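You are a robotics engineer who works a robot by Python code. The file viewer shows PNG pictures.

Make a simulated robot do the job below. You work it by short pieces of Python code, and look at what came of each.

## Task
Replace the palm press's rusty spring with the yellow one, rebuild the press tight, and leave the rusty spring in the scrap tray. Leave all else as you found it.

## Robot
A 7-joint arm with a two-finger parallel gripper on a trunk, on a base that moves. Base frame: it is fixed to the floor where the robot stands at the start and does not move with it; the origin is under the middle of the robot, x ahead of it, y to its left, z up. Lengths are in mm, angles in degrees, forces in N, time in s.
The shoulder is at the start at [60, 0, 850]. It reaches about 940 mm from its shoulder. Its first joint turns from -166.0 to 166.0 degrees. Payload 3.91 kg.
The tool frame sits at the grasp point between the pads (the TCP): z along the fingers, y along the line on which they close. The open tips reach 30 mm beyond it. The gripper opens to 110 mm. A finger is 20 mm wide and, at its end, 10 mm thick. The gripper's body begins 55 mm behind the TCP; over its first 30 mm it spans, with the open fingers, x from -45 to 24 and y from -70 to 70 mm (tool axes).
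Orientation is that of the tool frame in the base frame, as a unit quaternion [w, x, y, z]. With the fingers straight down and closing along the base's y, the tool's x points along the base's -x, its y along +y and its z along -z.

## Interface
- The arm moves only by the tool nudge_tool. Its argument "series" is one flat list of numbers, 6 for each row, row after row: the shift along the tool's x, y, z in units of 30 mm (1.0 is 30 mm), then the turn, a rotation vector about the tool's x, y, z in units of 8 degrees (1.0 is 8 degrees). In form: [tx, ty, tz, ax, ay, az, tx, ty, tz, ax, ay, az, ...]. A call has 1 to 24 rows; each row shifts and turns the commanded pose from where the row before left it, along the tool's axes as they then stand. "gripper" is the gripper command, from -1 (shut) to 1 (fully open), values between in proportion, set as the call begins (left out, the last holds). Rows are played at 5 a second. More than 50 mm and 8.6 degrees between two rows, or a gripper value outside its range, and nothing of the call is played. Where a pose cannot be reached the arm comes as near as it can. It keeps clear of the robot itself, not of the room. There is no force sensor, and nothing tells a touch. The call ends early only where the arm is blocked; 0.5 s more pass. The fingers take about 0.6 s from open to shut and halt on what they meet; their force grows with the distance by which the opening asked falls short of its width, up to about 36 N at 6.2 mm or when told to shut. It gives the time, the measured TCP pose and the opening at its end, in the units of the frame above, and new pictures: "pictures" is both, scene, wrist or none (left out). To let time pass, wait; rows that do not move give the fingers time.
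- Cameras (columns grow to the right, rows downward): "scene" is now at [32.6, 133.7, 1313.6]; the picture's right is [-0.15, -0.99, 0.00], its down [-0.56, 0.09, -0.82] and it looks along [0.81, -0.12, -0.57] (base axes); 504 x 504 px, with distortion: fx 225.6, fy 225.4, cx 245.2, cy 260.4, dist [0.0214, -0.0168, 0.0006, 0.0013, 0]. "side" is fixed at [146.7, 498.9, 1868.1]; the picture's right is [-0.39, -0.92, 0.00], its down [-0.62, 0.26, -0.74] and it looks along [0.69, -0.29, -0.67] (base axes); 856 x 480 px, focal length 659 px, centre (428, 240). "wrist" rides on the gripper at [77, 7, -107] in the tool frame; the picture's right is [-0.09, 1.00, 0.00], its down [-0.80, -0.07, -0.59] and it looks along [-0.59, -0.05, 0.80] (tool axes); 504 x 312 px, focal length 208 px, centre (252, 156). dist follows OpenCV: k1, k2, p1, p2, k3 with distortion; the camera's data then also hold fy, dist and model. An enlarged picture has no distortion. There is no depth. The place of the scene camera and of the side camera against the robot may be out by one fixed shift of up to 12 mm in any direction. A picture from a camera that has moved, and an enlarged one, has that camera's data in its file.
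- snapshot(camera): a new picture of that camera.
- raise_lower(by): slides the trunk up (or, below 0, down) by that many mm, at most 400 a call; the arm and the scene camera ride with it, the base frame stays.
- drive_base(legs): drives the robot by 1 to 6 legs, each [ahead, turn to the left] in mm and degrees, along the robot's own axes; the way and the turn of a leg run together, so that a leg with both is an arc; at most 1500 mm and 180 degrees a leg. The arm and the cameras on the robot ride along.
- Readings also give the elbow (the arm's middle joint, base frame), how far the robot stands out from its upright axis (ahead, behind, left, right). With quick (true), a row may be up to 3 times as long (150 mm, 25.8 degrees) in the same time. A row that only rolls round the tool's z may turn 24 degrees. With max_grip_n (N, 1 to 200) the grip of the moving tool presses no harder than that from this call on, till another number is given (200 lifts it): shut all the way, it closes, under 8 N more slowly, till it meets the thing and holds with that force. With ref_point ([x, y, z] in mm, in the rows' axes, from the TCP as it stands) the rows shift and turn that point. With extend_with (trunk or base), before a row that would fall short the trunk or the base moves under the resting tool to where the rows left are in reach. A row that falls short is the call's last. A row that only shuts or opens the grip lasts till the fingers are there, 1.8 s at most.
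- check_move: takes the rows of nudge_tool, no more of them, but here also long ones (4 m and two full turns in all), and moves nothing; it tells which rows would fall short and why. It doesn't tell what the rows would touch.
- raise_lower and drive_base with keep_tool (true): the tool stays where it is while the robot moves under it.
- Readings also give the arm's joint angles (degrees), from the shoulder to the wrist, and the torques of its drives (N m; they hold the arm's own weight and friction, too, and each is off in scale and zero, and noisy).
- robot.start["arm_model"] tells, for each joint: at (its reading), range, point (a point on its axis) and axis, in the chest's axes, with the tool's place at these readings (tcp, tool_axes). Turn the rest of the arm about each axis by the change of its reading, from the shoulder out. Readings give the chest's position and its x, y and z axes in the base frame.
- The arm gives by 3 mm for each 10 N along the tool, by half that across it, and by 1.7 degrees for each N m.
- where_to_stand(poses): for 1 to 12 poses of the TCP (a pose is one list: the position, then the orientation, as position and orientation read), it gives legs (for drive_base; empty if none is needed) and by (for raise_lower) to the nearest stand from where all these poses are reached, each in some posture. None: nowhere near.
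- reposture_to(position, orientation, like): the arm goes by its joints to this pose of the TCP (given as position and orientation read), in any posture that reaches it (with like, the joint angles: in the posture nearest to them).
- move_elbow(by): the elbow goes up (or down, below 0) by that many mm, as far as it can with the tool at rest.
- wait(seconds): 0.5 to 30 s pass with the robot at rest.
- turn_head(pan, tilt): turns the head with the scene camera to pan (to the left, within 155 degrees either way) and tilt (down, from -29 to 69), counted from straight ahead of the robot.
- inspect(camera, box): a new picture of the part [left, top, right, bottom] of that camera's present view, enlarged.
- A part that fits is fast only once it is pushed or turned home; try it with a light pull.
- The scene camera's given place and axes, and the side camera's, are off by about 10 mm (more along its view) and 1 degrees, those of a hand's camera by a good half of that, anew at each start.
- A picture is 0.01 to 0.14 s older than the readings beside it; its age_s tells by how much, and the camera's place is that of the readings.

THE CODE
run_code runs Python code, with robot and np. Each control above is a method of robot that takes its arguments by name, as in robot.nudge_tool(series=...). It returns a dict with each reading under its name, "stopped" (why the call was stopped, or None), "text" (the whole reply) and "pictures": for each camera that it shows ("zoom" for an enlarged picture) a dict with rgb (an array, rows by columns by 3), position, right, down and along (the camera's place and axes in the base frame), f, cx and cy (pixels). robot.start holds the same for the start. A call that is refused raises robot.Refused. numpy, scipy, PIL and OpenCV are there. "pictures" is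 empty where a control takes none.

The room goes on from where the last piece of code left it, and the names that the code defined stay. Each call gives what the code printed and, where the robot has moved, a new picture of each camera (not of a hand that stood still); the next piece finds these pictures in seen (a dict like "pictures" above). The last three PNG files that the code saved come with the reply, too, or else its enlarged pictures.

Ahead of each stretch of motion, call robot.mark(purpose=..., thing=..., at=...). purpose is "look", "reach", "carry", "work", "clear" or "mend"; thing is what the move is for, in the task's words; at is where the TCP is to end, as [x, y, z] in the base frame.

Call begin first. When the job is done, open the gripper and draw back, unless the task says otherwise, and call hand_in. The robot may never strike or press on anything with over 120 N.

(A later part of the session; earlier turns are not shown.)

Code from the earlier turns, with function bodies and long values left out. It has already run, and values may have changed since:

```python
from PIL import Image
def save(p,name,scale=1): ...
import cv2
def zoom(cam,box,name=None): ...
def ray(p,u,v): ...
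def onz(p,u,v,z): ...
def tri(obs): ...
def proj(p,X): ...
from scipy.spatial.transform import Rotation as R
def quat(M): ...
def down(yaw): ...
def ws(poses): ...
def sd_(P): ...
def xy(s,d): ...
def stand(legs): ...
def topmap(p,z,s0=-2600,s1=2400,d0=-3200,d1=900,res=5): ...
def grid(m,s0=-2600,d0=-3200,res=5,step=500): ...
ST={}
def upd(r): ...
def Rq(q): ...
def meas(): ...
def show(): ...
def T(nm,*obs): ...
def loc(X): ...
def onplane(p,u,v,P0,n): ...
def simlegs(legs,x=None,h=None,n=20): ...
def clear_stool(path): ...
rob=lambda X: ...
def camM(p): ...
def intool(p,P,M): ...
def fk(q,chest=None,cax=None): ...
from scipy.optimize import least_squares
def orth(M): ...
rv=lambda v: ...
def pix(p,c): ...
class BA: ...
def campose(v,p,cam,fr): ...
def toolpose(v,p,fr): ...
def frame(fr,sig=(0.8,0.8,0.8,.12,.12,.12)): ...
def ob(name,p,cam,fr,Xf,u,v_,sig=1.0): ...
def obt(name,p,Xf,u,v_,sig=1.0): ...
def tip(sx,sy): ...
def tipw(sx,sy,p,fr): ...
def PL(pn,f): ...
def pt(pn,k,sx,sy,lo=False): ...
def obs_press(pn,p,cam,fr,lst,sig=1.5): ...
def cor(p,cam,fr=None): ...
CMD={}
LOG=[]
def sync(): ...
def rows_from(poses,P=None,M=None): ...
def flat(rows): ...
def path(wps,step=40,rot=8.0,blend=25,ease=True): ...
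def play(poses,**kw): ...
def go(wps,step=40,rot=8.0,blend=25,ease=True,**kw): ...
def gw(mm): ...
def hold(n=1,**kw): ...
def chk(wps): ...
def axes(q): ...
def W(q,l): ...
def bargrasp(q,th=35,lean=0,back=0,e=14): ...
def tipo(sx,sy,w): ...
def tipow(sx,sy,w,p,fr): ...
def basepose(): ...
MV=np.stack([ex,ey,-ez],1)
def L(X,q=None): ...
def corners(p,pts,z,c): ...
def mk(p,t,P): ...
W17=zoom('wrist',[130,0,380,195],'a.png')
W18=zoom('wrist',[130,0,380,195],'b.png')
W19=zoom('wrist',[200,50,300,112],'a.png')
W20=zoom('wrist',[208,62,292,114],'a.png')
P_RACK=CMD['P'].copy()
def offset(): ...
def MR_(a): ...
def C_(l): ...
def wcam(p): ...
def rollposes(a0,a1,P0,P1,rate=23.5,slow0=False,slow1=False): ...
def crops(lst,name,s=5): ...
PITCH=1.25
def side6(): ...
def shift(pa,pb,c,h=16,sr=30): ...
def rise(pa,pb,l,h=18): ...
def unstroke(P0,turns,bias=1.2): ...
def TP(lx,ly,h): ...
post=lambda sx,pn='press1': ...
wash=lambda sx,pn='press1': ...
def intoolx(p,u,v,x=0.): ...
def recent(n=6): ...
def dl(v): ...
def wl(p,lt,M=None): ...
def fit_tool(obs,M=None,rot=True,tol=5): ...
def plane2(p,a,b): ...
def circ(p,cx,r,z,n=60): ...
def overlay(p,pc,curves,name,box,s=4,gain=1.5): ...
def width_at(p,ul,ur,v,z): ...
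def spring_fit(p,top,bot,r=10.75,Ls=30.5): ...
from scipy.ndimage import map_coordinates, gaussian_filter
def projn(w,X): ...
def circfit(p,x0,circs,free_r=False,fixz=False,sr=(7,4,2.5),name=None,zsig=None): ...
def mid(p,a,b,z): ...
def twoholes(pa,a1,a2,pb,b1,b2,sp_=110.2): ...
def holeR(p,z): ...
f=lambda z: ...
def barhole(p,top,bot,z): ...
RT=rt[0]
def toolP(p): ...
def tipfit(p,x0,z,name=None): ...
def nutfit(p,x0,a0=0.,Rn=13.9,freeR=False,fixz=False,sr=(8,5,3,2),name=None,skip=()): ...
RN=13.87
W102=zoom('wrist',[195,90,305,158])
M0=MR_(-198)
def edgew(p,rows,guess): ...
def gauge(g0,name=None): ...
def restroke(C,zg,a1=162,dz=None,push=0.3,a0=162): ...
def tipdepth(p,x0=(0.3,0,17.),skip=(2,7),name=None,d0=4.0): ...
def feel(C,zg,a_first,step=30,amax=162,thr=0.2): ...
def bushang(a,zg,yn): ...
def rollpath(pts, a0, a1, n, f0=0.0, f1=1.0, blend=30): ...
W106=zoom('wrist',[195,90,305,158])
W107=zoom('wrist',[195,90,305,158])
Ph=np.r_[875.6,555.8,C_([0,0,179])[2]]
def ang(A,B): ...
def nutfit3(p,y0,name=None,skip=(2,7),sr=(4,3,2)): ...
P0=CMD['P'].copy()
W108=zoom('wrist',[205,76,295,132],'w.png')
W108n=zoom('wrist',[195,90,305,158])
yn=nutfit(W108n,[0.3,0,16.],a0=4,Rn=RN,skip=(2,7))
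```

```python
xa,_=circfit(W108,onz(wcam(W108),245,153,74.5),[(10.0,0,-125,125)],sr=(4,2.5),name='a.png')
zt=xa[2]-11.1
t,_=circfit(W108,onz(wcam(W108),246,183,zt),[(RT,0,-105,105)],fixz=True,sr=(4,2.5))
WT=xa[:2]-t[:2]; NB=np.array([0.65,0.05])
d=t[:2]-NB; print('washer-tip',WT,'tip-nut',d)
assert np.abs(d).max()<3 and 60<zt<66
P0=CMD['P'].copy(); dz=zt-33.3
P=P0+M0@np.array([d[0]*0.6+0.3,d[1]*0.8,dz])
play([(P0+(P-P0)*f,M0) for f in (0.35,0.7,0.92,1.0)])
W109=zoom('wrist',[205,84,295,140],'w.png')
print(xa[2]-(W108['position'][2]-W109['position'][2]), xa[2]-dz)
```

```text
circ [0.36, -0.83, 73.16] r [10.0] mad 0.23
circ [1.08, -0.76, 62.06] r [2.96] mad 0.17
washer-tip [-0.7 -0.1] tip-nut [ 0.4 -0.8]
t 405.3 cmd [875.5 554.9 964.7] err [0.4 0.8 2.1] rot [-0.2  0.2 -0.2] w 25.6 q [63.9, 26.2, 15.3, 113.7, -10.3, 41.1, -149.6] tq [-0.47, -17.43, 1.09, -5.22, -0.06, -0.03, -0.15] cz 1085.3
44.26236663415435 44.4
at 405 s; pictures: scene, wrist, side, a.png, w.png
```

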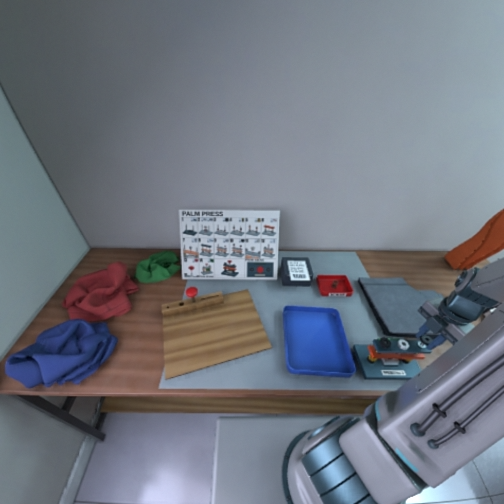

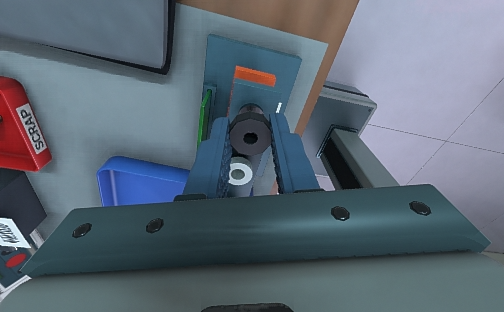

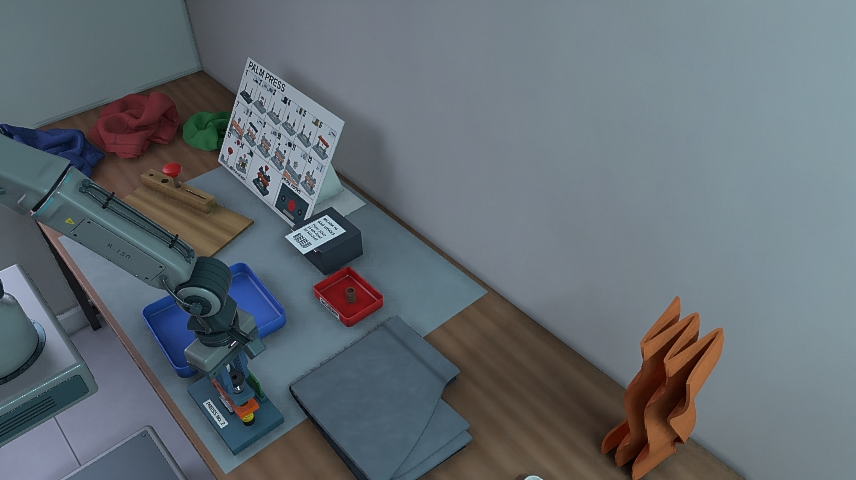

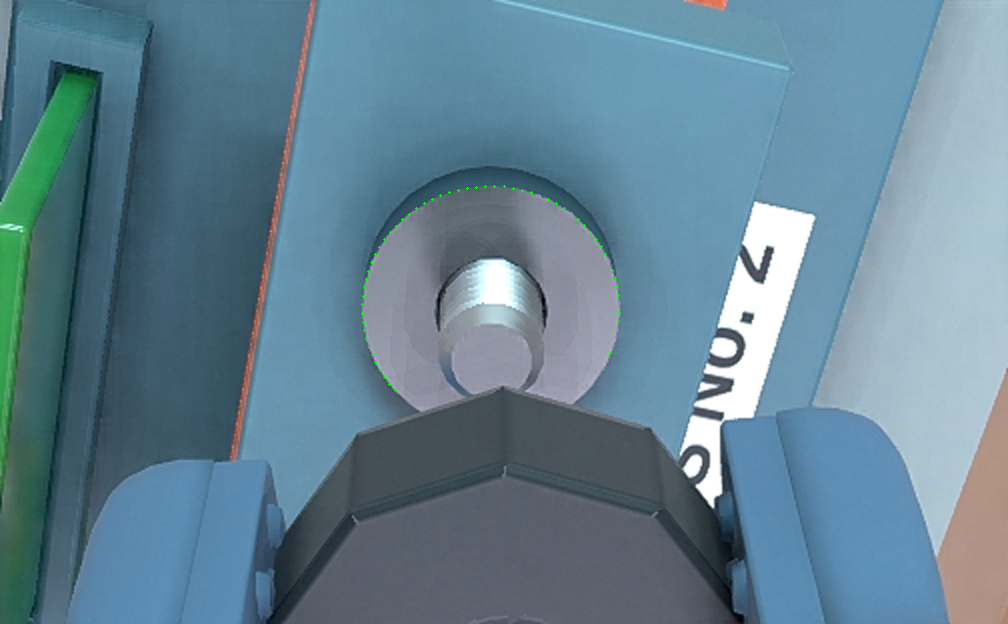

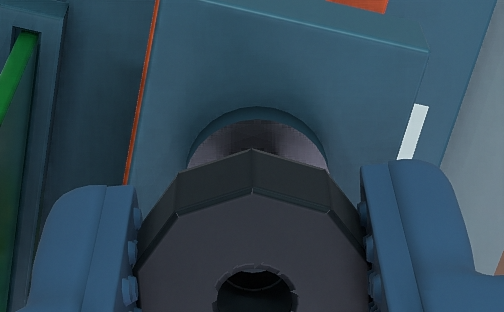

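```python
z=44.5
e=onz(wcam(W109),256,120,z)
xb,_=circfit(W109,[e[0]-10,0.6,z],[(10.0,0,-72,72)],fixz=True,sr=(4,2.5),name='a.png')
d=xb[:2]-np.array([-0.5,-0.05])-NB; print(d)
assert np.abs(d).max()<2
P1=CMD['P']+M0@np.array([d[0]*0.7,d[1]*0.7,0])
play([(P1-[0,0,dd],M0) for dd in (0.5,2.3,4.5,7.2,9.7)])
W110=zoom('wrist',[205,84,295,140],'w.png')
W110n=zoom('wrist',[195,90,305,158])
yn=nutfit(W110n,[0.3,0,16.],a0=4,Rn=RN,skip=(2,7)); y3=nutfit3(W110n,yn,'f.png')
print(W109['position'][2]-W110['position'][2])
```

```text
circ [0.75, 0.72, 44.5] r [10.0] mad 0.2
[0.6 0.7]
t 406.5 cmd [874.9 555.1 955. ] err [0.1 0.6 1.7] rot [-0.   0.1 -0.2] w 25.6 q [63.7, 27.4, 15.0, 114.0, -10.8, 39.8, -149.3] tq [0.06, -17.65, 1.26, -6.32, -0.05, -0.19, -0.22] cz 1085.3
nut [0.59, 0.04, 15.68, 4.41, 13.87] mad 0.02
nut3 [0.58, 0.03, 15.7, 4.39, -0.11, 0.01] mad 0.05
11.200000000000045
at 407 s; pictures: scene, wrist, side, a.png, w.png, f.png
```

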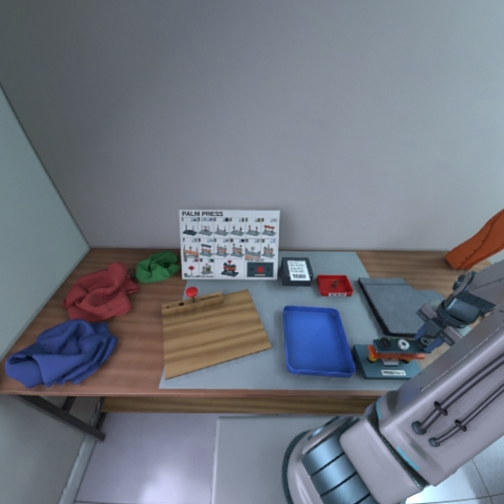

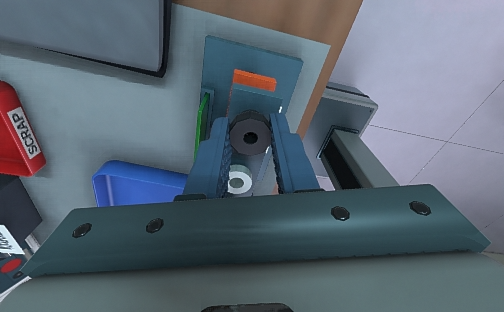

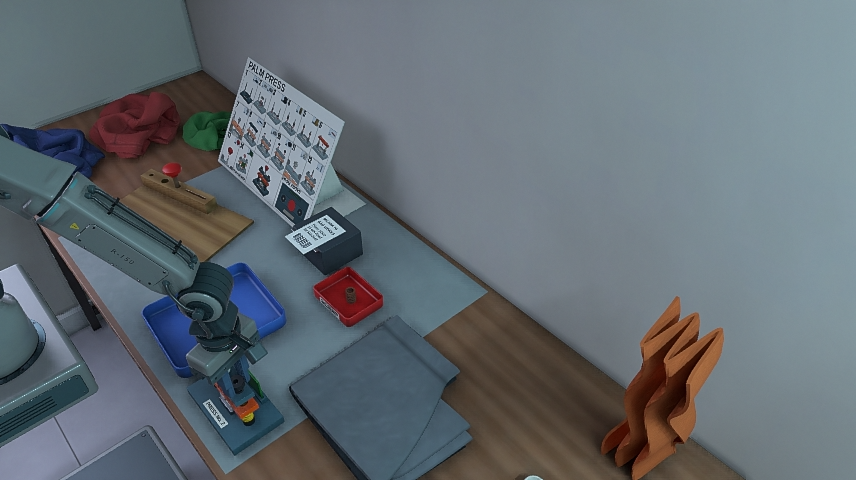

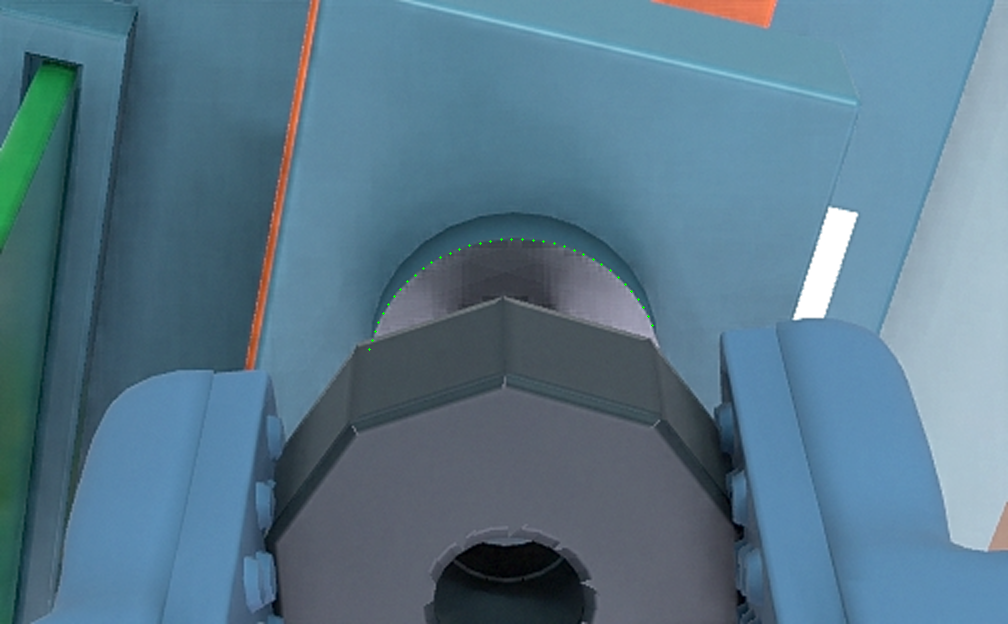

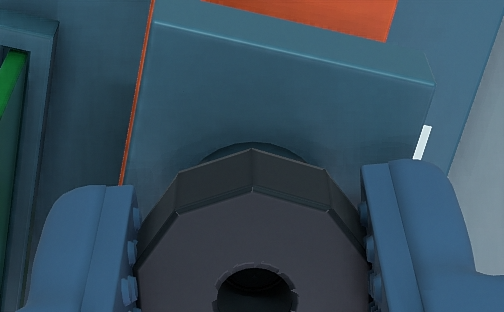

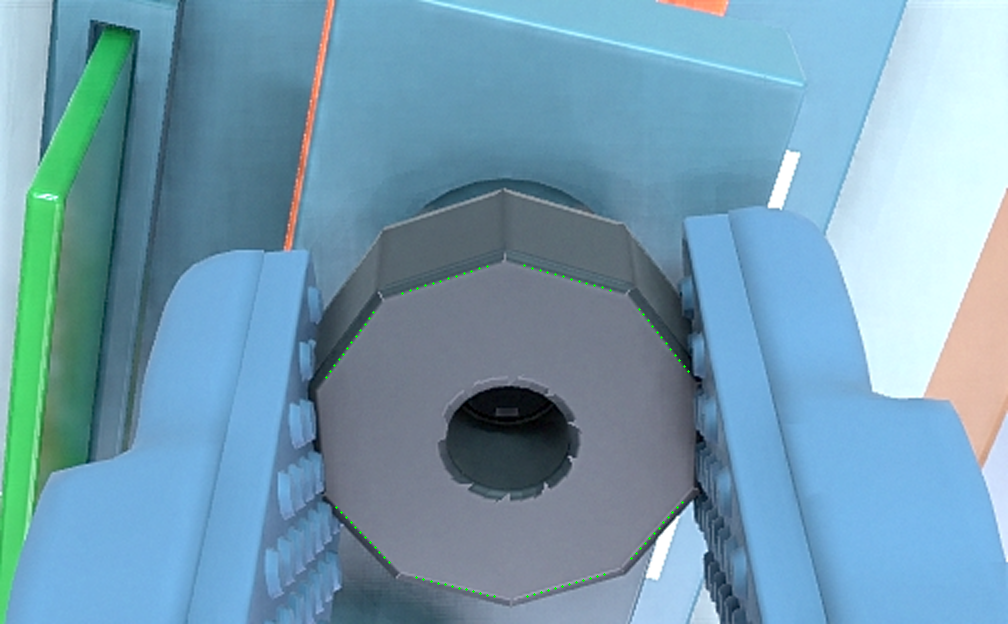

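```python
CR=np.array([874.8,555.1]); Z0=CMD['P'][2]
mk('work','right nut',np.r_[CR,950])
P0=CMD['P'].copy()
play(rollposes(-198,162,P0-[0,0,0.9],np.r_[CR,Z0-1.0-PITCH],slow0=True))
Wn=zoom('wrist',[195,90,305,158],'w.png'); d1,y=tipdepth(Wn,(0.5,0,15.7))
assert 6.3<d1<7.9,'not advancing?'
restroke(CR,Z0-PITCH+0.3)
Wn=zoom('wrist',[195,90,305,158],'w.png'); d2,y=tipdepth(Wn,(0.5,0,16.2))
assert 0.8<d1-d2<1.8
restroke(CR,Z0-2*PITCH+0.3)
Wn=zoom('wrist',[195,90,305,158],'w.png'); d3,y=tipdepth(Wn,(0.5,0,16.2))
```

```text
t 410.5 cmd [874.8 555.1 952.8] err [0.5 0.  3.6] rot [-0.   0.1 -0.2] w 25.6 q [1.9, 49.3, -68.6, 114.0, 55.6, 58.8, 154.9] tq [-0.69, -16.45, -5.93, -3.76, 0.23, -0.05, -0.1] cz 1085.1
nut [0.61, 0.04, 15.73, 4.58, 13.87] mad 0.01
  tip depth 7.2 score 10.1
t 411.2 cmd [874.8 555.1 952.8] err [2.3 0.2 1.4] rot [-0.   0.1 -0.2] w 35.8 q [1.9, 49.3, -68.4, 114.0, 55.7, 58.6, 154.9] tq [-0.32, -16.8, -6.63, -4.03, -0.05, 0.01, -0.18] cz 1085.0
t 415.0 cmd [874.8 555.1 954.1] err [1.4 0.5 1.9] rot [ 0.2  0.2 -0.1] w 35.8 q [63.8, 27.5, 15.3, 113.9, -11.3, 40.0, -148.9] tq [0.02, -16.86, 1.11, -5.07, 0.01, -0.09, -0.2] cz 1084.9
t 415.6 cmd [874.8 555.1 954.1] err [1.2 0.7 1.7] rot [ 0.1  0.1 -0.1] w 25.9 q [63.8, 27.5, 15.2, 113.9, -11.2, 40.0, -148.9] tq [-0.7, -17.4, 1.95, -5.59, 0.02, -0.17, -0.09] cz 1084.9
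t 419.4 cmd [874.8 555.1 952.5] err [1.8 0.9 1.8] rot [ 0.2  0.2 -0.3] w 25.9 q [1.8, 49.5, -68.7, 113.9, 55.5, 58.9, 155.2] tq [-2.01, -16.89, -6.88, -5.86, 0.53, 0.15, -0.17] cz 1085.2
nut [0.61, 0.06, 16.54, 4.72, 13.87] mad 0.02
  tip depth 6.05 score 17.5
t 420.0 cmd [874.8 555.1 952.5] err [-0.4  0.3  1.8] rot [-0.1  0.1 -0.1] w 35.7 q [1.8, 49.3, -68.6, 113.9, 55.6, 58.7, 154.9] tq [0.14, -15.88, -6.79, -4.35, -0.12, -0.08, -0.29] cz 1085.1
t 423.8 cmd [874.8 555.1 952.8] err [1.  0.3 1.7] rot [0.1 0.1 0. ] w 35.7 q [64.0, 27.9, 15.6, 113.7, -11.7, 39.9, -148.5] tq [-0.32, -16.8, 1.06, -5.32, -0.04, 0.06, -0.17] cz 1085.2
t 424.4 cmd [874.8 555.1 952.8] err [-0.1  0.2  0.2] rot [ 0.2  0.2 -0.2] w 25.9 q [64.0, 27.9, 15.5, 113.7, -11.7, 39.9, -148.5] tq [-1.25, -17.85, 2.22, -5.32, 0.17, -0.36, -0.16] cz 1085.2
t 428.2 cmd [874.8 555.1 951.3] err [-0.6  0.   0.4] rot [ 0.   0.3 -0.3] w 25.9 q [2.0, 49.4, -68.4, 113.9, 55.6, 58.5, 155.1] tq [-1.23, -15.93, -5.57, -3.58, 0.05, 0.69, -0.12] cz 1084.9
nut [-0.27, 0.05, 16.34, 4.83, 13.87] mad 0.01
  tip depth 4.7 score 16.9
at 428 s; pictures: scene, wrist, side, w.png
```

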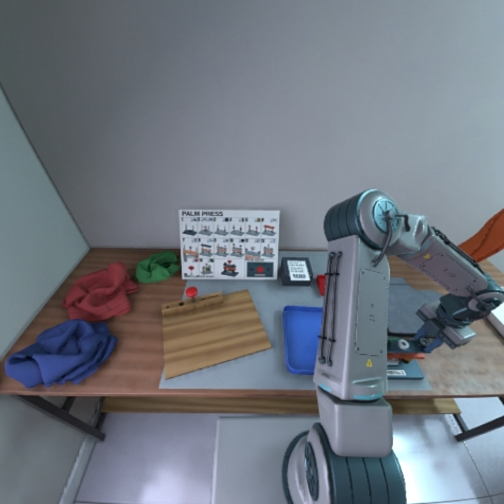

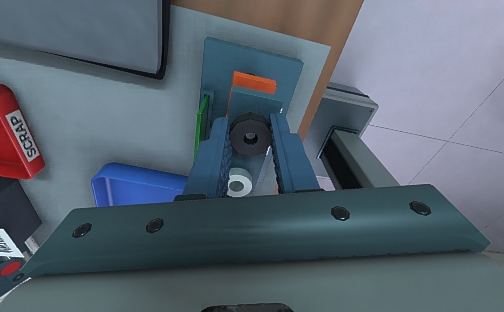

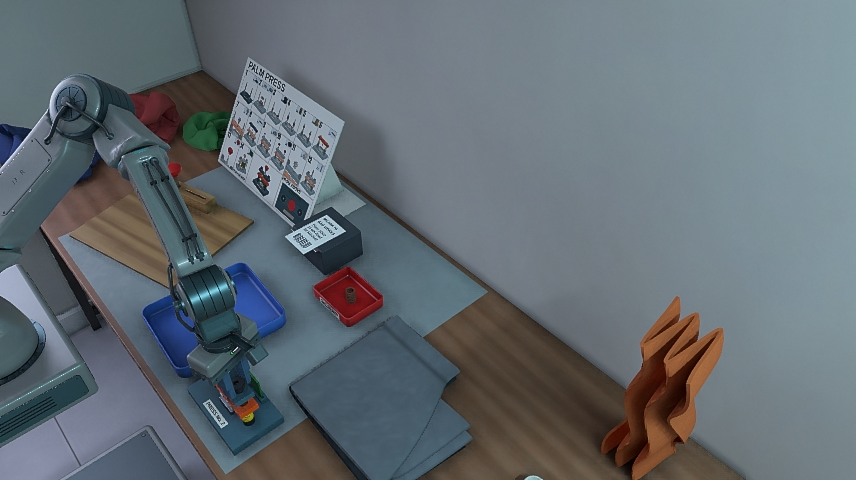

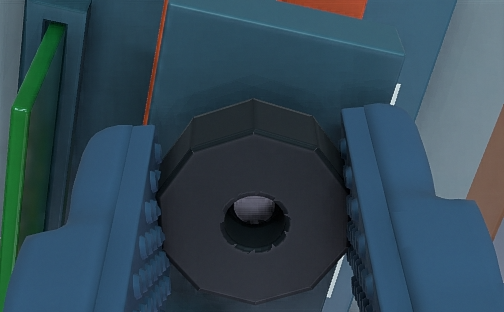

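```python
restroke(CR,Z0-3*PITCH+0.5,push=0.1)
Wn=zoom('wrist',[195,90,305,158],'w.png'); d4,y=tipdepth(Wn,(0.3,0,16.4))
assert ST['joint torques'][6]<0.35 and d4<3.9
hold(1,gripper=gw(36))
play(rollposes(162,90,CMD['P'],np.r_[CR,Z0-4*PITCH+0.5]))
hold(1,gripper=-1)
a=90.; P0=CMD['P'].copy()
play([(P0,MR_(a+d)) for d in (8,17,26)]); a+=26
for k in range(4):
    Wn=zoom('wrist',[195,90,305,158],'w.png'); y=nutfit(Wn,[0.3,0,16.4],a0=y[3]-2,Rn=RN,skip=(2,7),sr=(12,8,5,3,2),name='f.png')
    print('roll',a,'nut',a+y[3])
    if ST['joint torques'][6]>0.42 or LOG[-1][4][2]>0.95: break
    play([(P0,MR_(a+5)),(P0,MR_(a+10))]); a+=10
```

```text
t 428.8 cmd [874.8 555.1 951.3] err [0.8 1.5 1. ] rot [-0.   0.1 -0.3] w 35.7 q [1.8, 49.3, -68.4, 114.0, 55.6, 58.5, 155.3] tq [0.13, -16.9, -6.19, -3.67, -0.12, -0.07, -0.15] cz 1084.8
t 432.6 cmd [874.8 555.1 951.8] err [1.1 0.6 1.9] rot [0.1 0.1 0.1] w 35.7 q [64.0, 27.8, 15.4, 113.9, -11.5, 39.7, -148.8] tq [-0.49, -17.48, 0.99, -5.09, -0.04, -0.09, -0.13] cz 1084.8
t 433.2 cmd [874.8 555.1 951.8] err [1.2 0.6 1.8] rot [-0.   0.1  0.1] w 26.0 q [64.0, 27.8, 15.4, 113.9, -11.4, 39.7, -148.8] tq [-0.21, -16.85, 1.21, -5.85, 0.03, -0.13, -0.25] cz 1084.8
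t 437.0 cmd [874.8 555.1 950.4] err [0.  0.3 1.8] rot [ 0.2  0.1 -0.2] w 26.0 q [2.2, 49.3, -68.0, 113.8, 55.3, 58.4, 155.1] tq [-1.35, -16.28, -5.92, -4.87, 0.48, 0.11, 0.01] cz 1084.8
nut [0.33, 0.05, 16.63, 5.09, 13.87] mad 0.01
  tip depth 3.45 score 41.2
t 437.6 cmd [874.8 555.1 950.4] err [ 1.3 -0.5  1. ] rot [ 0.2  0.1 -0.2] w 36.0 q [2.2, 49.4, -67.9, 113.8, 55.5, 58.3, 155.2] tq [0.34, -17.01, -6.01, -3.7, -0.04, -0.1, -0.23] cz 1084.7
t 439.2 cmd [874.8 555.1 950.5] err [ 0.6  1.  -0.6] rot [0.  0.3 0.1] w 36.0 q [10.0, 39.3, -53.9, 114.1, 42.6, 48.8, 92.8] tq [0.05, -16.2, -4.99, -4.58, 0.07, 0.01, -0.19] cz 1084.3
t 439.7 cmd [874.8 555.1 950.5] err [-1.5  0.1 -0.2] rot [0.1 0.3 0.1] w 27.6 q [10.0, 39.4, -53.9, 114.0, 42.6, 48.8, 92.7] tq [-0.71, -16.8, -3.84, -3.99, -0.03, 0.7, -0.14] cz 1084.3
t 440.7 cmd [874.8 555.1 950.5] err [-1.6  0.1 -0.2] rot [-0.2  0.3  0.8] w 27.6 q [6.6, 42.9, -59.6, 114.2, 48.1, 51.8, 113.6] tq [-1.27, -17.24, -4.43, -5.0, 0.68, 0.92, 0.23] cz 1085.1
nut [-0.18, -0.01, 14.95, 4.94, 13.87] mad 0.21
roll 116.0 nut 120.93883758602908
t 441.4 cmd [874.8 555.1 950.5] err [-1.6  0.  -0. ] rot [0.  0.2 0.6] w 27.7 q [5.6, 44.3, -61.5, 114.0, 49.8, 53.3, 122.5] tq [-1.58, -16.25, -5.63, -3.31, 0.18, 0.59, 0.12] cz 1085.2
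nut [-0.34, -0.01, 15.29, -3.01, 13.87] mad 0.01
roll 126.0 nut 122.98721654798616
t 442.2 cmd [874.8 555.1 950.5] err [-1.7 -0.1 -0. ] rot [0.  0.2 0. ] w 27.0 q [4.5, 45.8, -63.4, 114.0, 51.6, 54.6, 131.6] tq [-1.13, -16.38, -5.64, -3.54, -0.09, 0.45, -0.04] cz 1085.2
nut [-0.45, -0.01, 15.28, -13.51, 13.87] mad 0.01
roll 136.0 nut 122.49073207445464
t 443.0 cmd [874.8 555.1 950.5] err [-1.3  0.5 -0. ] rot [-0.1  0.2  0.8] w 25.7 q [3.7, 47.0, -65.1, 114.1, 53.1, 55.8, 139.7] tq [-0.34, -15.93, -6.27, -3.79, 0.41, 0.33, 0.3] cz 1085.1
nut [0.26, 0.02, 15.28, -22.13, 13.87] mad 0.02
roll 146.0 nut 123.87266280492557
t 443.8 cmd [874.8 555.1 950.5] err [-1.4  0.4 -0. ] rot [0.1 0.1 1.1] w 25.7 q [2.8, 48.3, -66.7, 114.1, 54.6, 57.1, 148.4] tq [-1.25, -16.1, -6.34, -3.52, 0.43, 0.79, 0.54] cz 1085.1
at 444 s; pictures: scene, wrist, side, w.png, f.png
```

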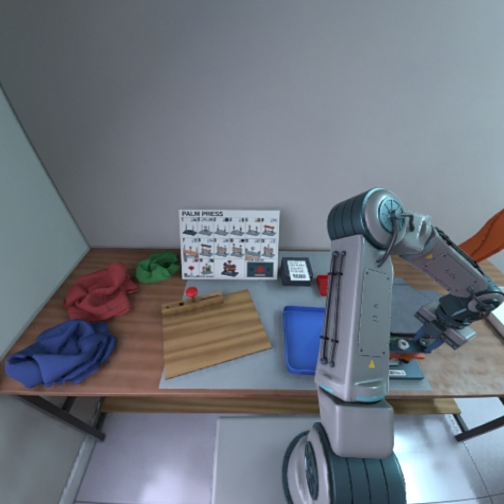

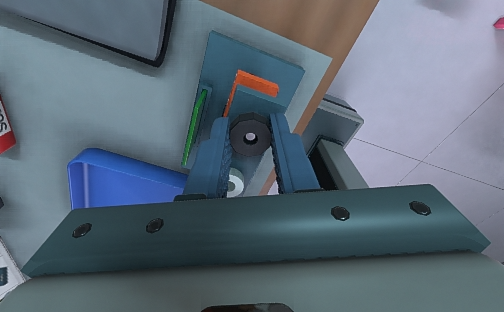

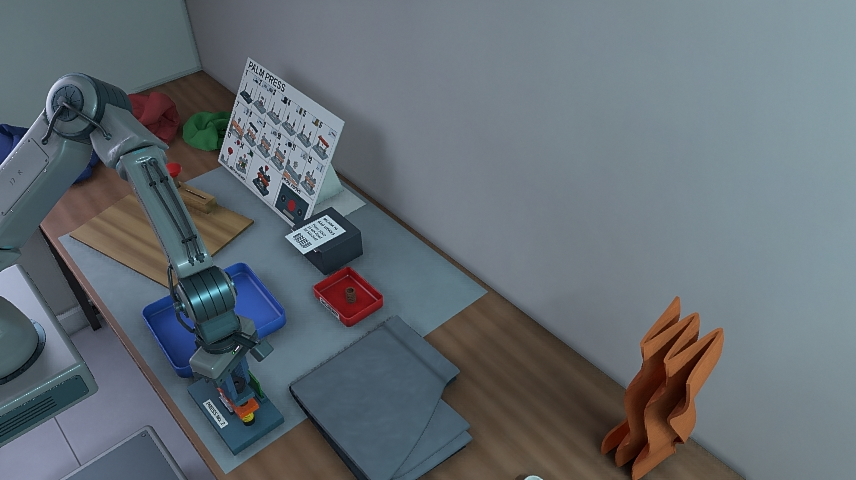

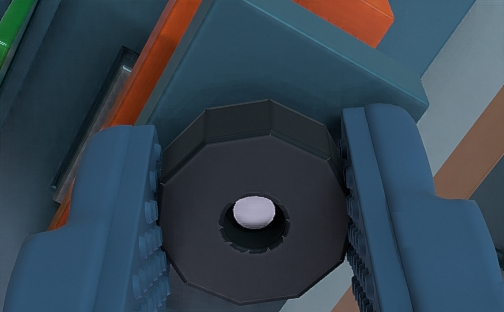

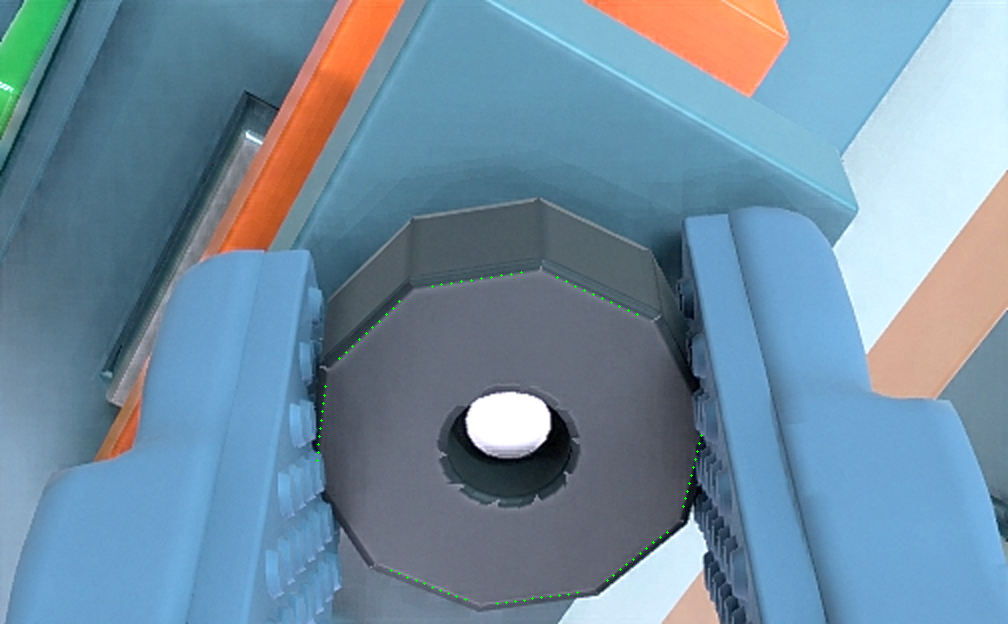

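```python
Wn=zoom('wrist',[195,90,305,158]); y=nutfit(Wn,[0.2,0,15.3],a0=-23,Rn=RN,skip=(2,3,7,8),sr=(12,8,5,3,2)); print('nut',a+y[3])
for l in LOG:
    if 90<l[0]<117: print(l[0],l[1],np.degrees(R.from_matrix(MV.T@l[2]).as_rotvec()).round(1),l[3],l[4],l[5],l[6])
ims=[]
for nm in ('W19','W20','W22','W22a','W22b','W23'):
    p=globals()[nm]; a_=np.ascontiguousarray(cv2.resize(np.clip(255*(p['rgb']/255.*1.3)**0.8,0,255).astype(np.uint8),(504,312)))
    cv2.putText(a_,nm,(5,20),0,0.7,(255,255,0),2); ims.append(a_); print(nm,np.round(p['position'],1),p['f'])
Image.fromarray(np.vstack([np.hstack(ims[i:i+2]) for i in (0,2,4)])).save('a.png')
Sk=zoom('side',[135,150,225,215],'s.png')
```

```text
nut [0.2, 0.02, 15.19, -23.64, 13.87] mad 0.01
nut 132.35602444491764
102.3 [ 927.1  573.4 1030. ] [0.  0.  0.1] [-0.5 -1.9 -0.6] [-0.4  0.1  0.3] 62.0 [-0.27, -11.36, -3.15, -5.78, -0.06, 0.12, -0.15]
103.4 [926.8 574.  980.8] [ 0.  0. -0.] [-0.7 -1.4 -1.3] [0.3 0.3 0.1] 57.8 [-0.4, -13.83, -3.65, -4.59, 0.0, -0.02, -0.21]
104.4 [926.8 574.  980.8] [ 0.  0. -0.] [-0.8 -1.2 -1.1] [-0.   0.2  0.1] 42.7 [-0.16, -13.93, -3.51, -5.17, 0.04, 0.1, -0.21]
105.5 [926.8 574.  998.8] [ 0.  0. -0.] [-0.1 -1.7 -0.7] [-0.   0.1  0.1] 42.7 [-0.83, -13.99, -4.03, -5.78, -0.08, 0.14, -0.1]
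110.0 [1610.9  586.6  954.7] [ 0.  0. -0.] [-0.2 -2.4 -1.1] [0.1 0.  0.1] 42.7 [0.23, -23.98, -5.16, -5.57, -0.1, -0.01, -0.14]
111.1 [1613.2  587.6  930.7] [ 0.  0. -0.] [ 0.4 -2.3  0.5] [-0.   0.1  0.1] 42.7 [-0.35, -24.06, -4.8, -6.14, -0.11, 0.15, -0.12]
112.2 [1613.2  587.6  907.1] [ 0.  0. -0.] [-1.2 -2.4  0. ] [0.1 0.  0.1] 42.7 [0.01, -24.48, -5.65, -5.28, -0.08, -0.04, -0.17]
112.8 [1613.2  587.6  907.1] [ 0.  0. -0.] [-1.1 -2.4 -0.1] [0.1 0.  0.1] 58.6 [-0.46, -23.56, -5.27, -5.36, -0.07, 0.1, -0.12]
116.9 [979.1 593.1 983.5] [  0.   0. 126.] [-1.9 -0.3 -0.2] [-0.2 -0.3 -0.1] 58.6 [-1.21, -11.84, -5.32, -4.72, -0.08, 0.1, -0.14]
W19 [1685.   602.7 1061.9] 1044.2
W20 [1689.7  603.7 1038.6] 1245.1
W22 [ 949.1  521.2 1090.5] 207.5
W22a [ 949.1  521.2 1090.5] 1044.2
W22b [ 949.1  521.2 1090.5] 647.4
W23 [ 947.8  519.8 1060.7] 871.5
at 444 s; pictures: a.png, s.png
```

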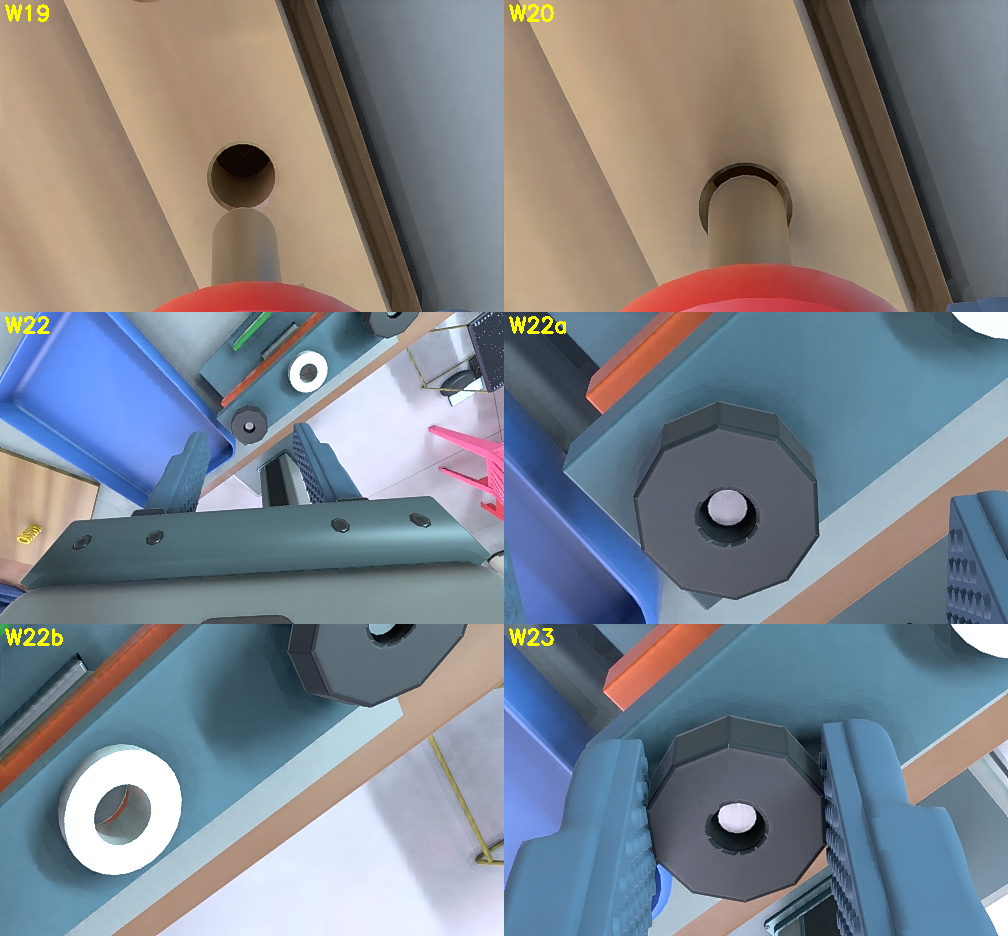

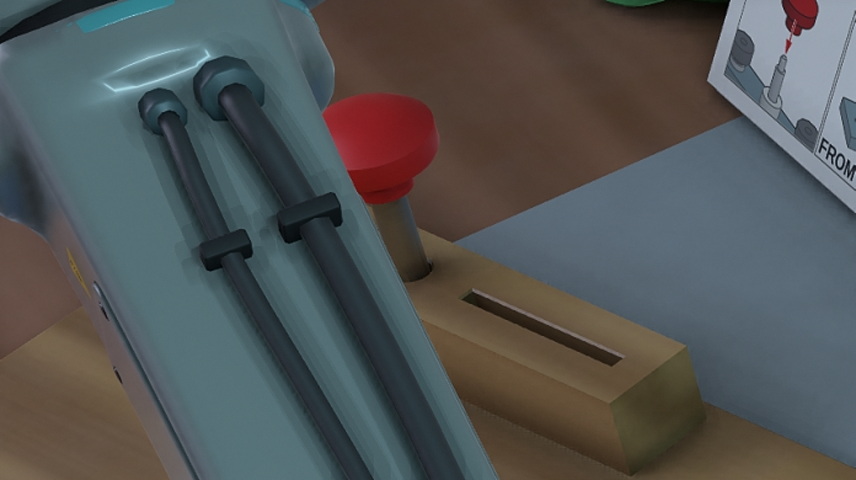

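```python
P0=CMD['P'].copy()
mk('clear','right nut',P0+[0,0,40])
hold(1,gripper=gw(40))
Ph=P_RACK+[0,0,33]
ps=rollpath([P0,P0+[0,0,50],np.r_[P0[:2]+(Ph[:2]-P0[:2])*0.3,1005],np.r_[P0[:2]+(Ph[:2]-P0[:2])*0.95,985],Ph],a,0,21,f0=0.08,f1=0.9,blend=50)
ps[0]=(P0+[0,0,14],ps[0][1]); ps.insert(1,(P0+[2,0,38],ps[0][1]))
for p_ in ps: print(p_[0].round(0),end=' ')
mk('reach','knob and plunger',P_RACK)
play(ps,quick=True,gripper=gw(60))
W111=zoom('wrist',[180,50,320,140],'w.png'); S111=zoom('side',[135,150,225,215],'s.png')
```

```text
t 444.4 cmd [874.8 555.1 950.5] err [-1.2  0.1 -0.1] rot [0.1 0.1 0.2] w 40.0 q [2.7, 48.5, -66.8, 114.0, 54.8, 57.2, 149.2] tq [-0.25, -16.11, -7.24, -3.94, -0.04, 0.15, -0.16] cz 1085.1
[875. 555. 965.] [877. 555. 989.] [889. 556. 999.] [ 928.  557. 1002.] [ 969.  559. 1002.] [1012.  561. 1003.] [1052.  563. 1004.] [1095.  565. 1005.] [1135.  567. 1003.] [1176.  568. 1002.] [1219.  570. 1000.] [1259.  572.  998.] [1302.  574.  996.] [1342.  576.  995.] [1385.  578.  993.] [1425.  579.  991.] [1466.  581.  990.] [1509.  583.  988.] [1549.  585.  986.] [1586.  586.  972.] [1604.  587.  951.] [1613.  588.  940.] t 449.3 cmd [1613.2  587.6  940.1] err [ 2.1 -1.2  0.3] rot [ 0.2 -0.1 -0.2] w 60.2 q [-56.4, 52.7, -37.0, 78.0, 33.6, 60.5, 104.5] tq [-0.13, -24.26, -4.28, -5.18, 0.05, -0.03, -0.2] cz 1084.9
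at 449 s; pictures: scene, wrist, side, w.png, s.png
```

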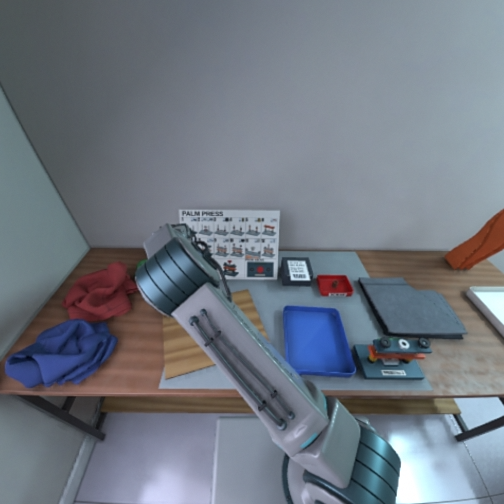

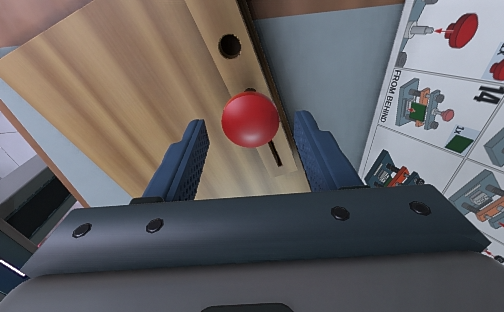

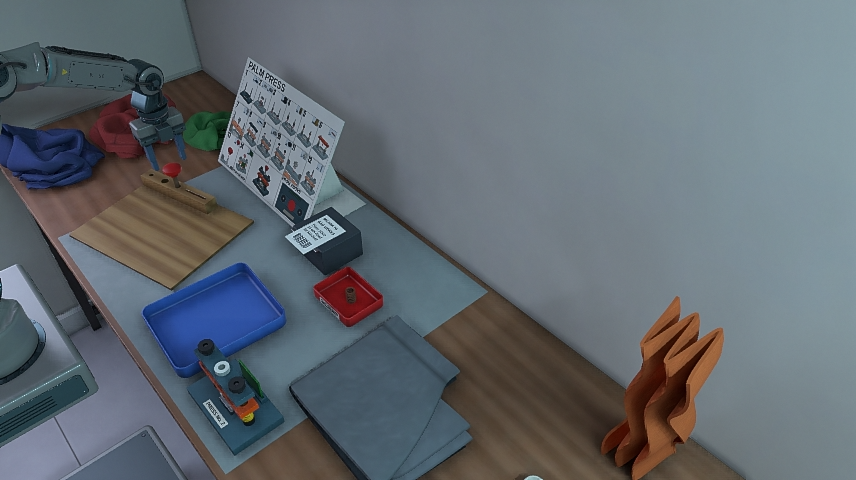

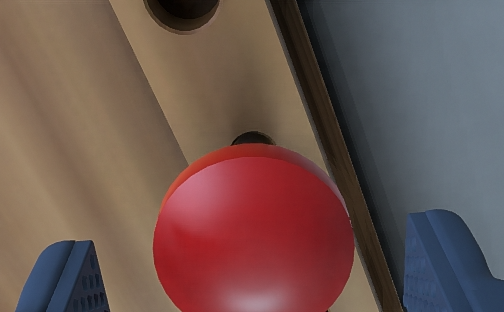

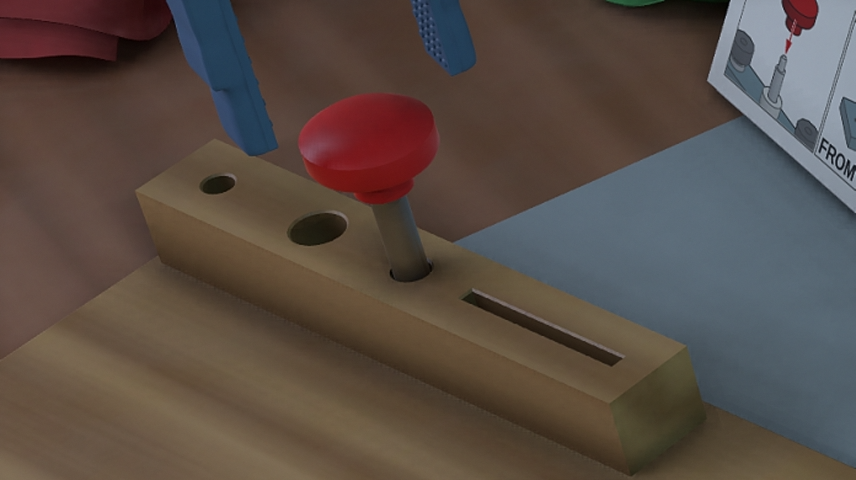

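```python
W111b=zoom('wrist',[190,78,310,156])
ims=[]
for nm in ('W16','W16a','W16b','W17','W18','W111b'):
    p=globals()[nm]; a_=np.ascontiguousarray(cv2.resize(np.clip(255*(p['rgb']/255.*1.3)**0.8,0,255).astype(np.uint8),(504,312)))
    cv2.putText(a_,nm,(5,20),0,0.7,(255,255,0),2); ims.append(a_); print(nm,np.round(p['position'],1),p['f'])
Image.fromarray(np.vstack([np.hstack(ims[i:i+2]) for i in (0,2,4)])).save('a.png')
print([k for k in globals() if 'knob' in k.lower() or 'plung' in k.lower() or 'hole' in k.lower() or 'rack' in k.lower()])
```

```text
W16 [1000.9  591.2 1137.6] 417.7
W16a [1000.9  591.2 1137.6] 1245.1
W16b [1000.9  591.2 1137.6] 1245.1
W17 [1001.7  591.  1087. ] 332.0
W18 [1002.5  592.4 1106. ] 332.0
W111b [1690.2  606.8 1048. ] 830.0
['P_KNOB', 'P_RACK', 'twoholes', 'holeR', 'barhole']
at 449 s; pictures: a.png
```

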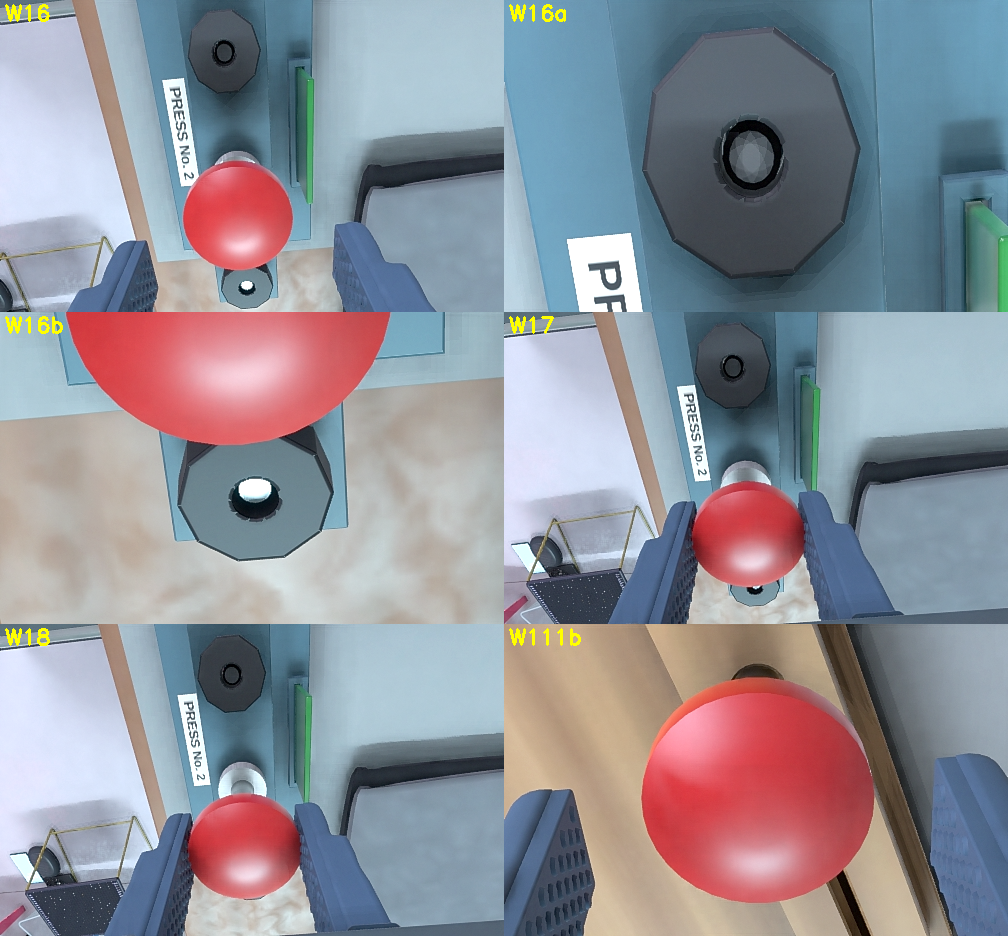

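```python
RK=22.0
xk,_=circfit(W111b,onz(wcam(W111b),254,172,41),[(RK,0,-115,115)],sr=(8,5,3,2),name='a.png')
xk17,_=circfit(W17,onz(wcam(W17),244,222,8),[(RK,0,-70,70),(RK,0,110,135),(RK,0,225,250)],sr=(4,3,2),name='b.png')
xk18,_=circfit(W18,onz(wcam(W18),244,222,8),[(RK,0,-70,70),(RK,0,110,135),(RK,0,225,250)],sr=(4,3,2))
# hole from the two old pictures
h19,r19=circfit(W19,onz(wcam(W19),241,176,110),[(7.3,0,-150,150)],free_r=True,fixz=True,sr=(5,3,2))
h20,r20=circfit(W20,onz(wcam(W20),241,206,110-23.3),[(7.3,0,-100,100)],free_r=True,fixz=True,sr=(5,3,2))
Wh=zoom('wrist',[215,70,285,115])
Image.fromarray(np.clip(255*(Wh['rgb']/255.*1.6)**0.7,0,255).astype(np.uint8)).resize((1008,624),Image.BICUBIC).save('c.png')
c=cor(S111,'side')
X=np.r_[P_RACK[:2],850.]
print(proj(c,X),proj(c,X+[0,0,40]))
```

```text
circ [-2.48, 0.06, 49.31] r [22.0] mad 0.36
circ [5.09, 0.0, 4.31] r [22.0, 22.0, 22.0] mad 0.69
circ [4.96, -0.08, 4.49] r [22.0, 22.0, 22.0] mad 0.65
circ [4.99, -1.3, 110.0] r [6.76] mad 0.44
circ [1.84, -1.16, 86.7] r [7.17] mad 0.16
[[402.6 248.6]] [[372.1 154.5]]
at 449 s; pictures: a.png, b.png, c.png
```

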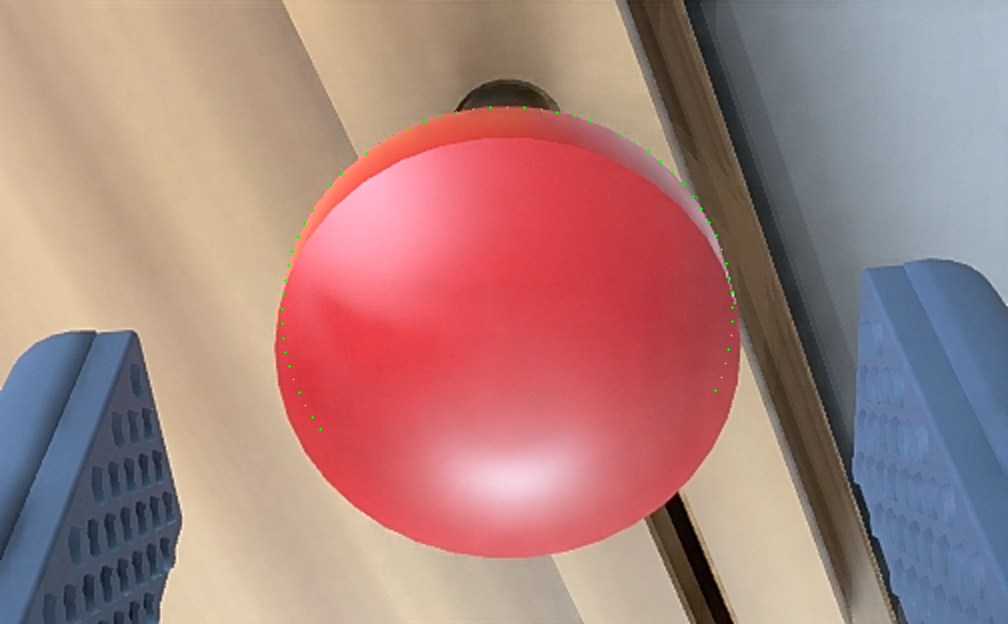

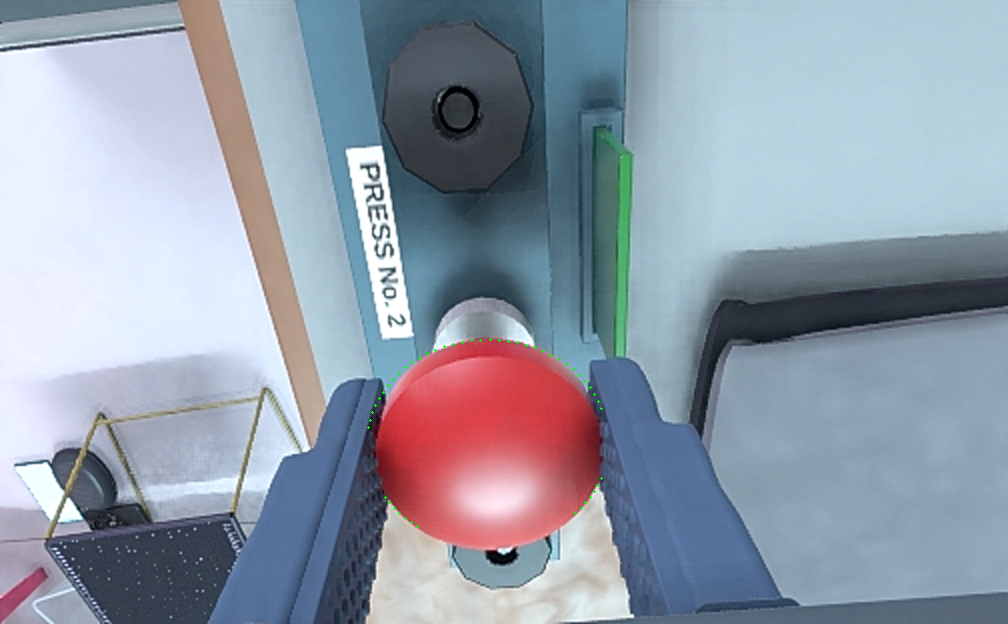

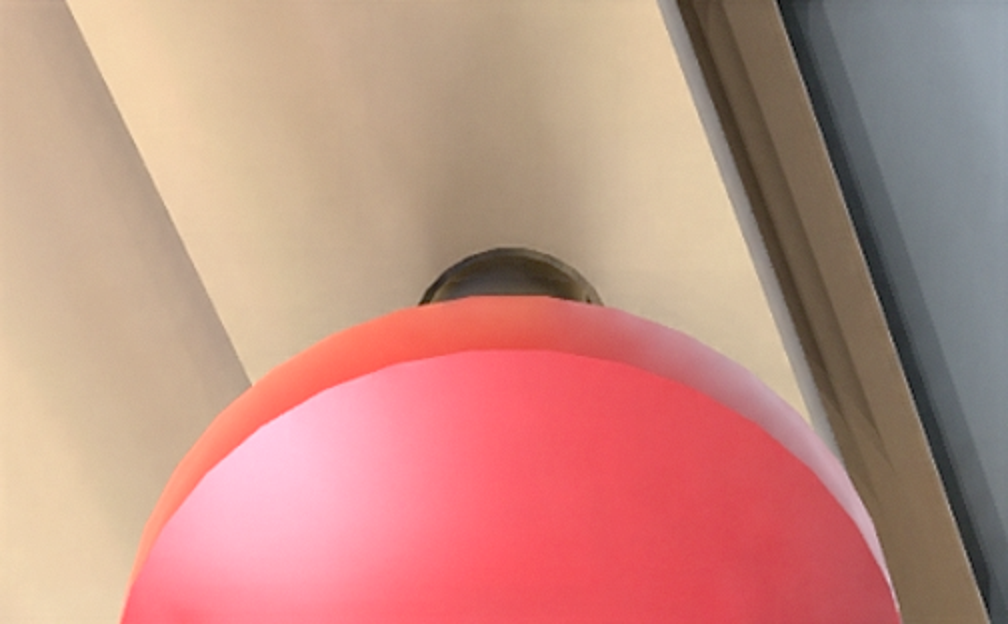

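```python
def knobfit(p,x0,arcs=((-180,176),),name=None,sr=(4,3,2),R_=22.0):
    return circfit(p,x0,[(R_,0,a0,a1) for a0,a1 in arcs],sr=sr,name=name)[0]
w=wcam(W111b)
o=least_squares(lambda x:np.r_[projn(w,np.array([[x[0]+22,x[1],x[2]]]))[0][1]-69,projn(w,np.array([[x[0]-22,x[1],x[2]]]))[0][1]-278,projn(w,np.array([[x[0],x[1]-22,x[2]]]))[0][0]-138,projn(w,np.array([[x[0],x[1]+22,x[2]]]))[0][0]-370],[0,0,42])
print(o.x,o.fun)
xk=knobfit(W111b,o.x,name='a.png')
x18=knobfit(W18,[0.5,0,9],arcs=((-40,40),(115,245)),name='b.png',sr=(2.5,2))
x17=knobfit(W17,[0.5,0,9],arcs=((-40,40),(115,245)),sr=(2.5,2))
for z in (104,107,110,113):
    a1,r1=circfit(W19,onz(wcam(W19),241,176,z),[(7.3*(z+107)/217,0,-150,150)],free_r=True,fixz=True,sr=(2.5,2),name='c.png')
    a2,r2=circfit(W20,onz(wcam(W20),241,206,z-23.3),[(7.2*(z+107)/217,0,-100,100)],free_r=True,fixz=True,sr=(3,2))
```

```text
[-2.8 -0.  42.4] [-0.3  0.4  0.3 -0.3]
circ [-2.89, 0.03, 42.62] r [22.0] mad 0.23
circ [-0.01, -0.2, 9.22] r [22.0, 22.0] mad 0.25
circ [-0.01, -0.2, 9.14] r [22.0, 22.0] mad 0.24
circ [7.02, -1.15, 104.0] r [6.57] mad 0.3
circ [4.03, -0.96, 80.7] r [6.93] mad 0.12
circ [6.09, -1.24, 107.0] r [6.67] mad 0.32
circ [2.94, -1.06, 83.7] r [7.05] mad 0.11
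circ [5.16, -1.34, 110.0] r [6.77] mad 0.3
circ [1.83, -1.16, 86.7] r [7.17] mad 0.1
circ [4.23, -1.43, 113.0] r [6.87] mad 0.3
circ [0.74, -1.27, 89.7] r [7.28] mad 0.08
at 449 s; pictures: a.png, b.png, c.png
```

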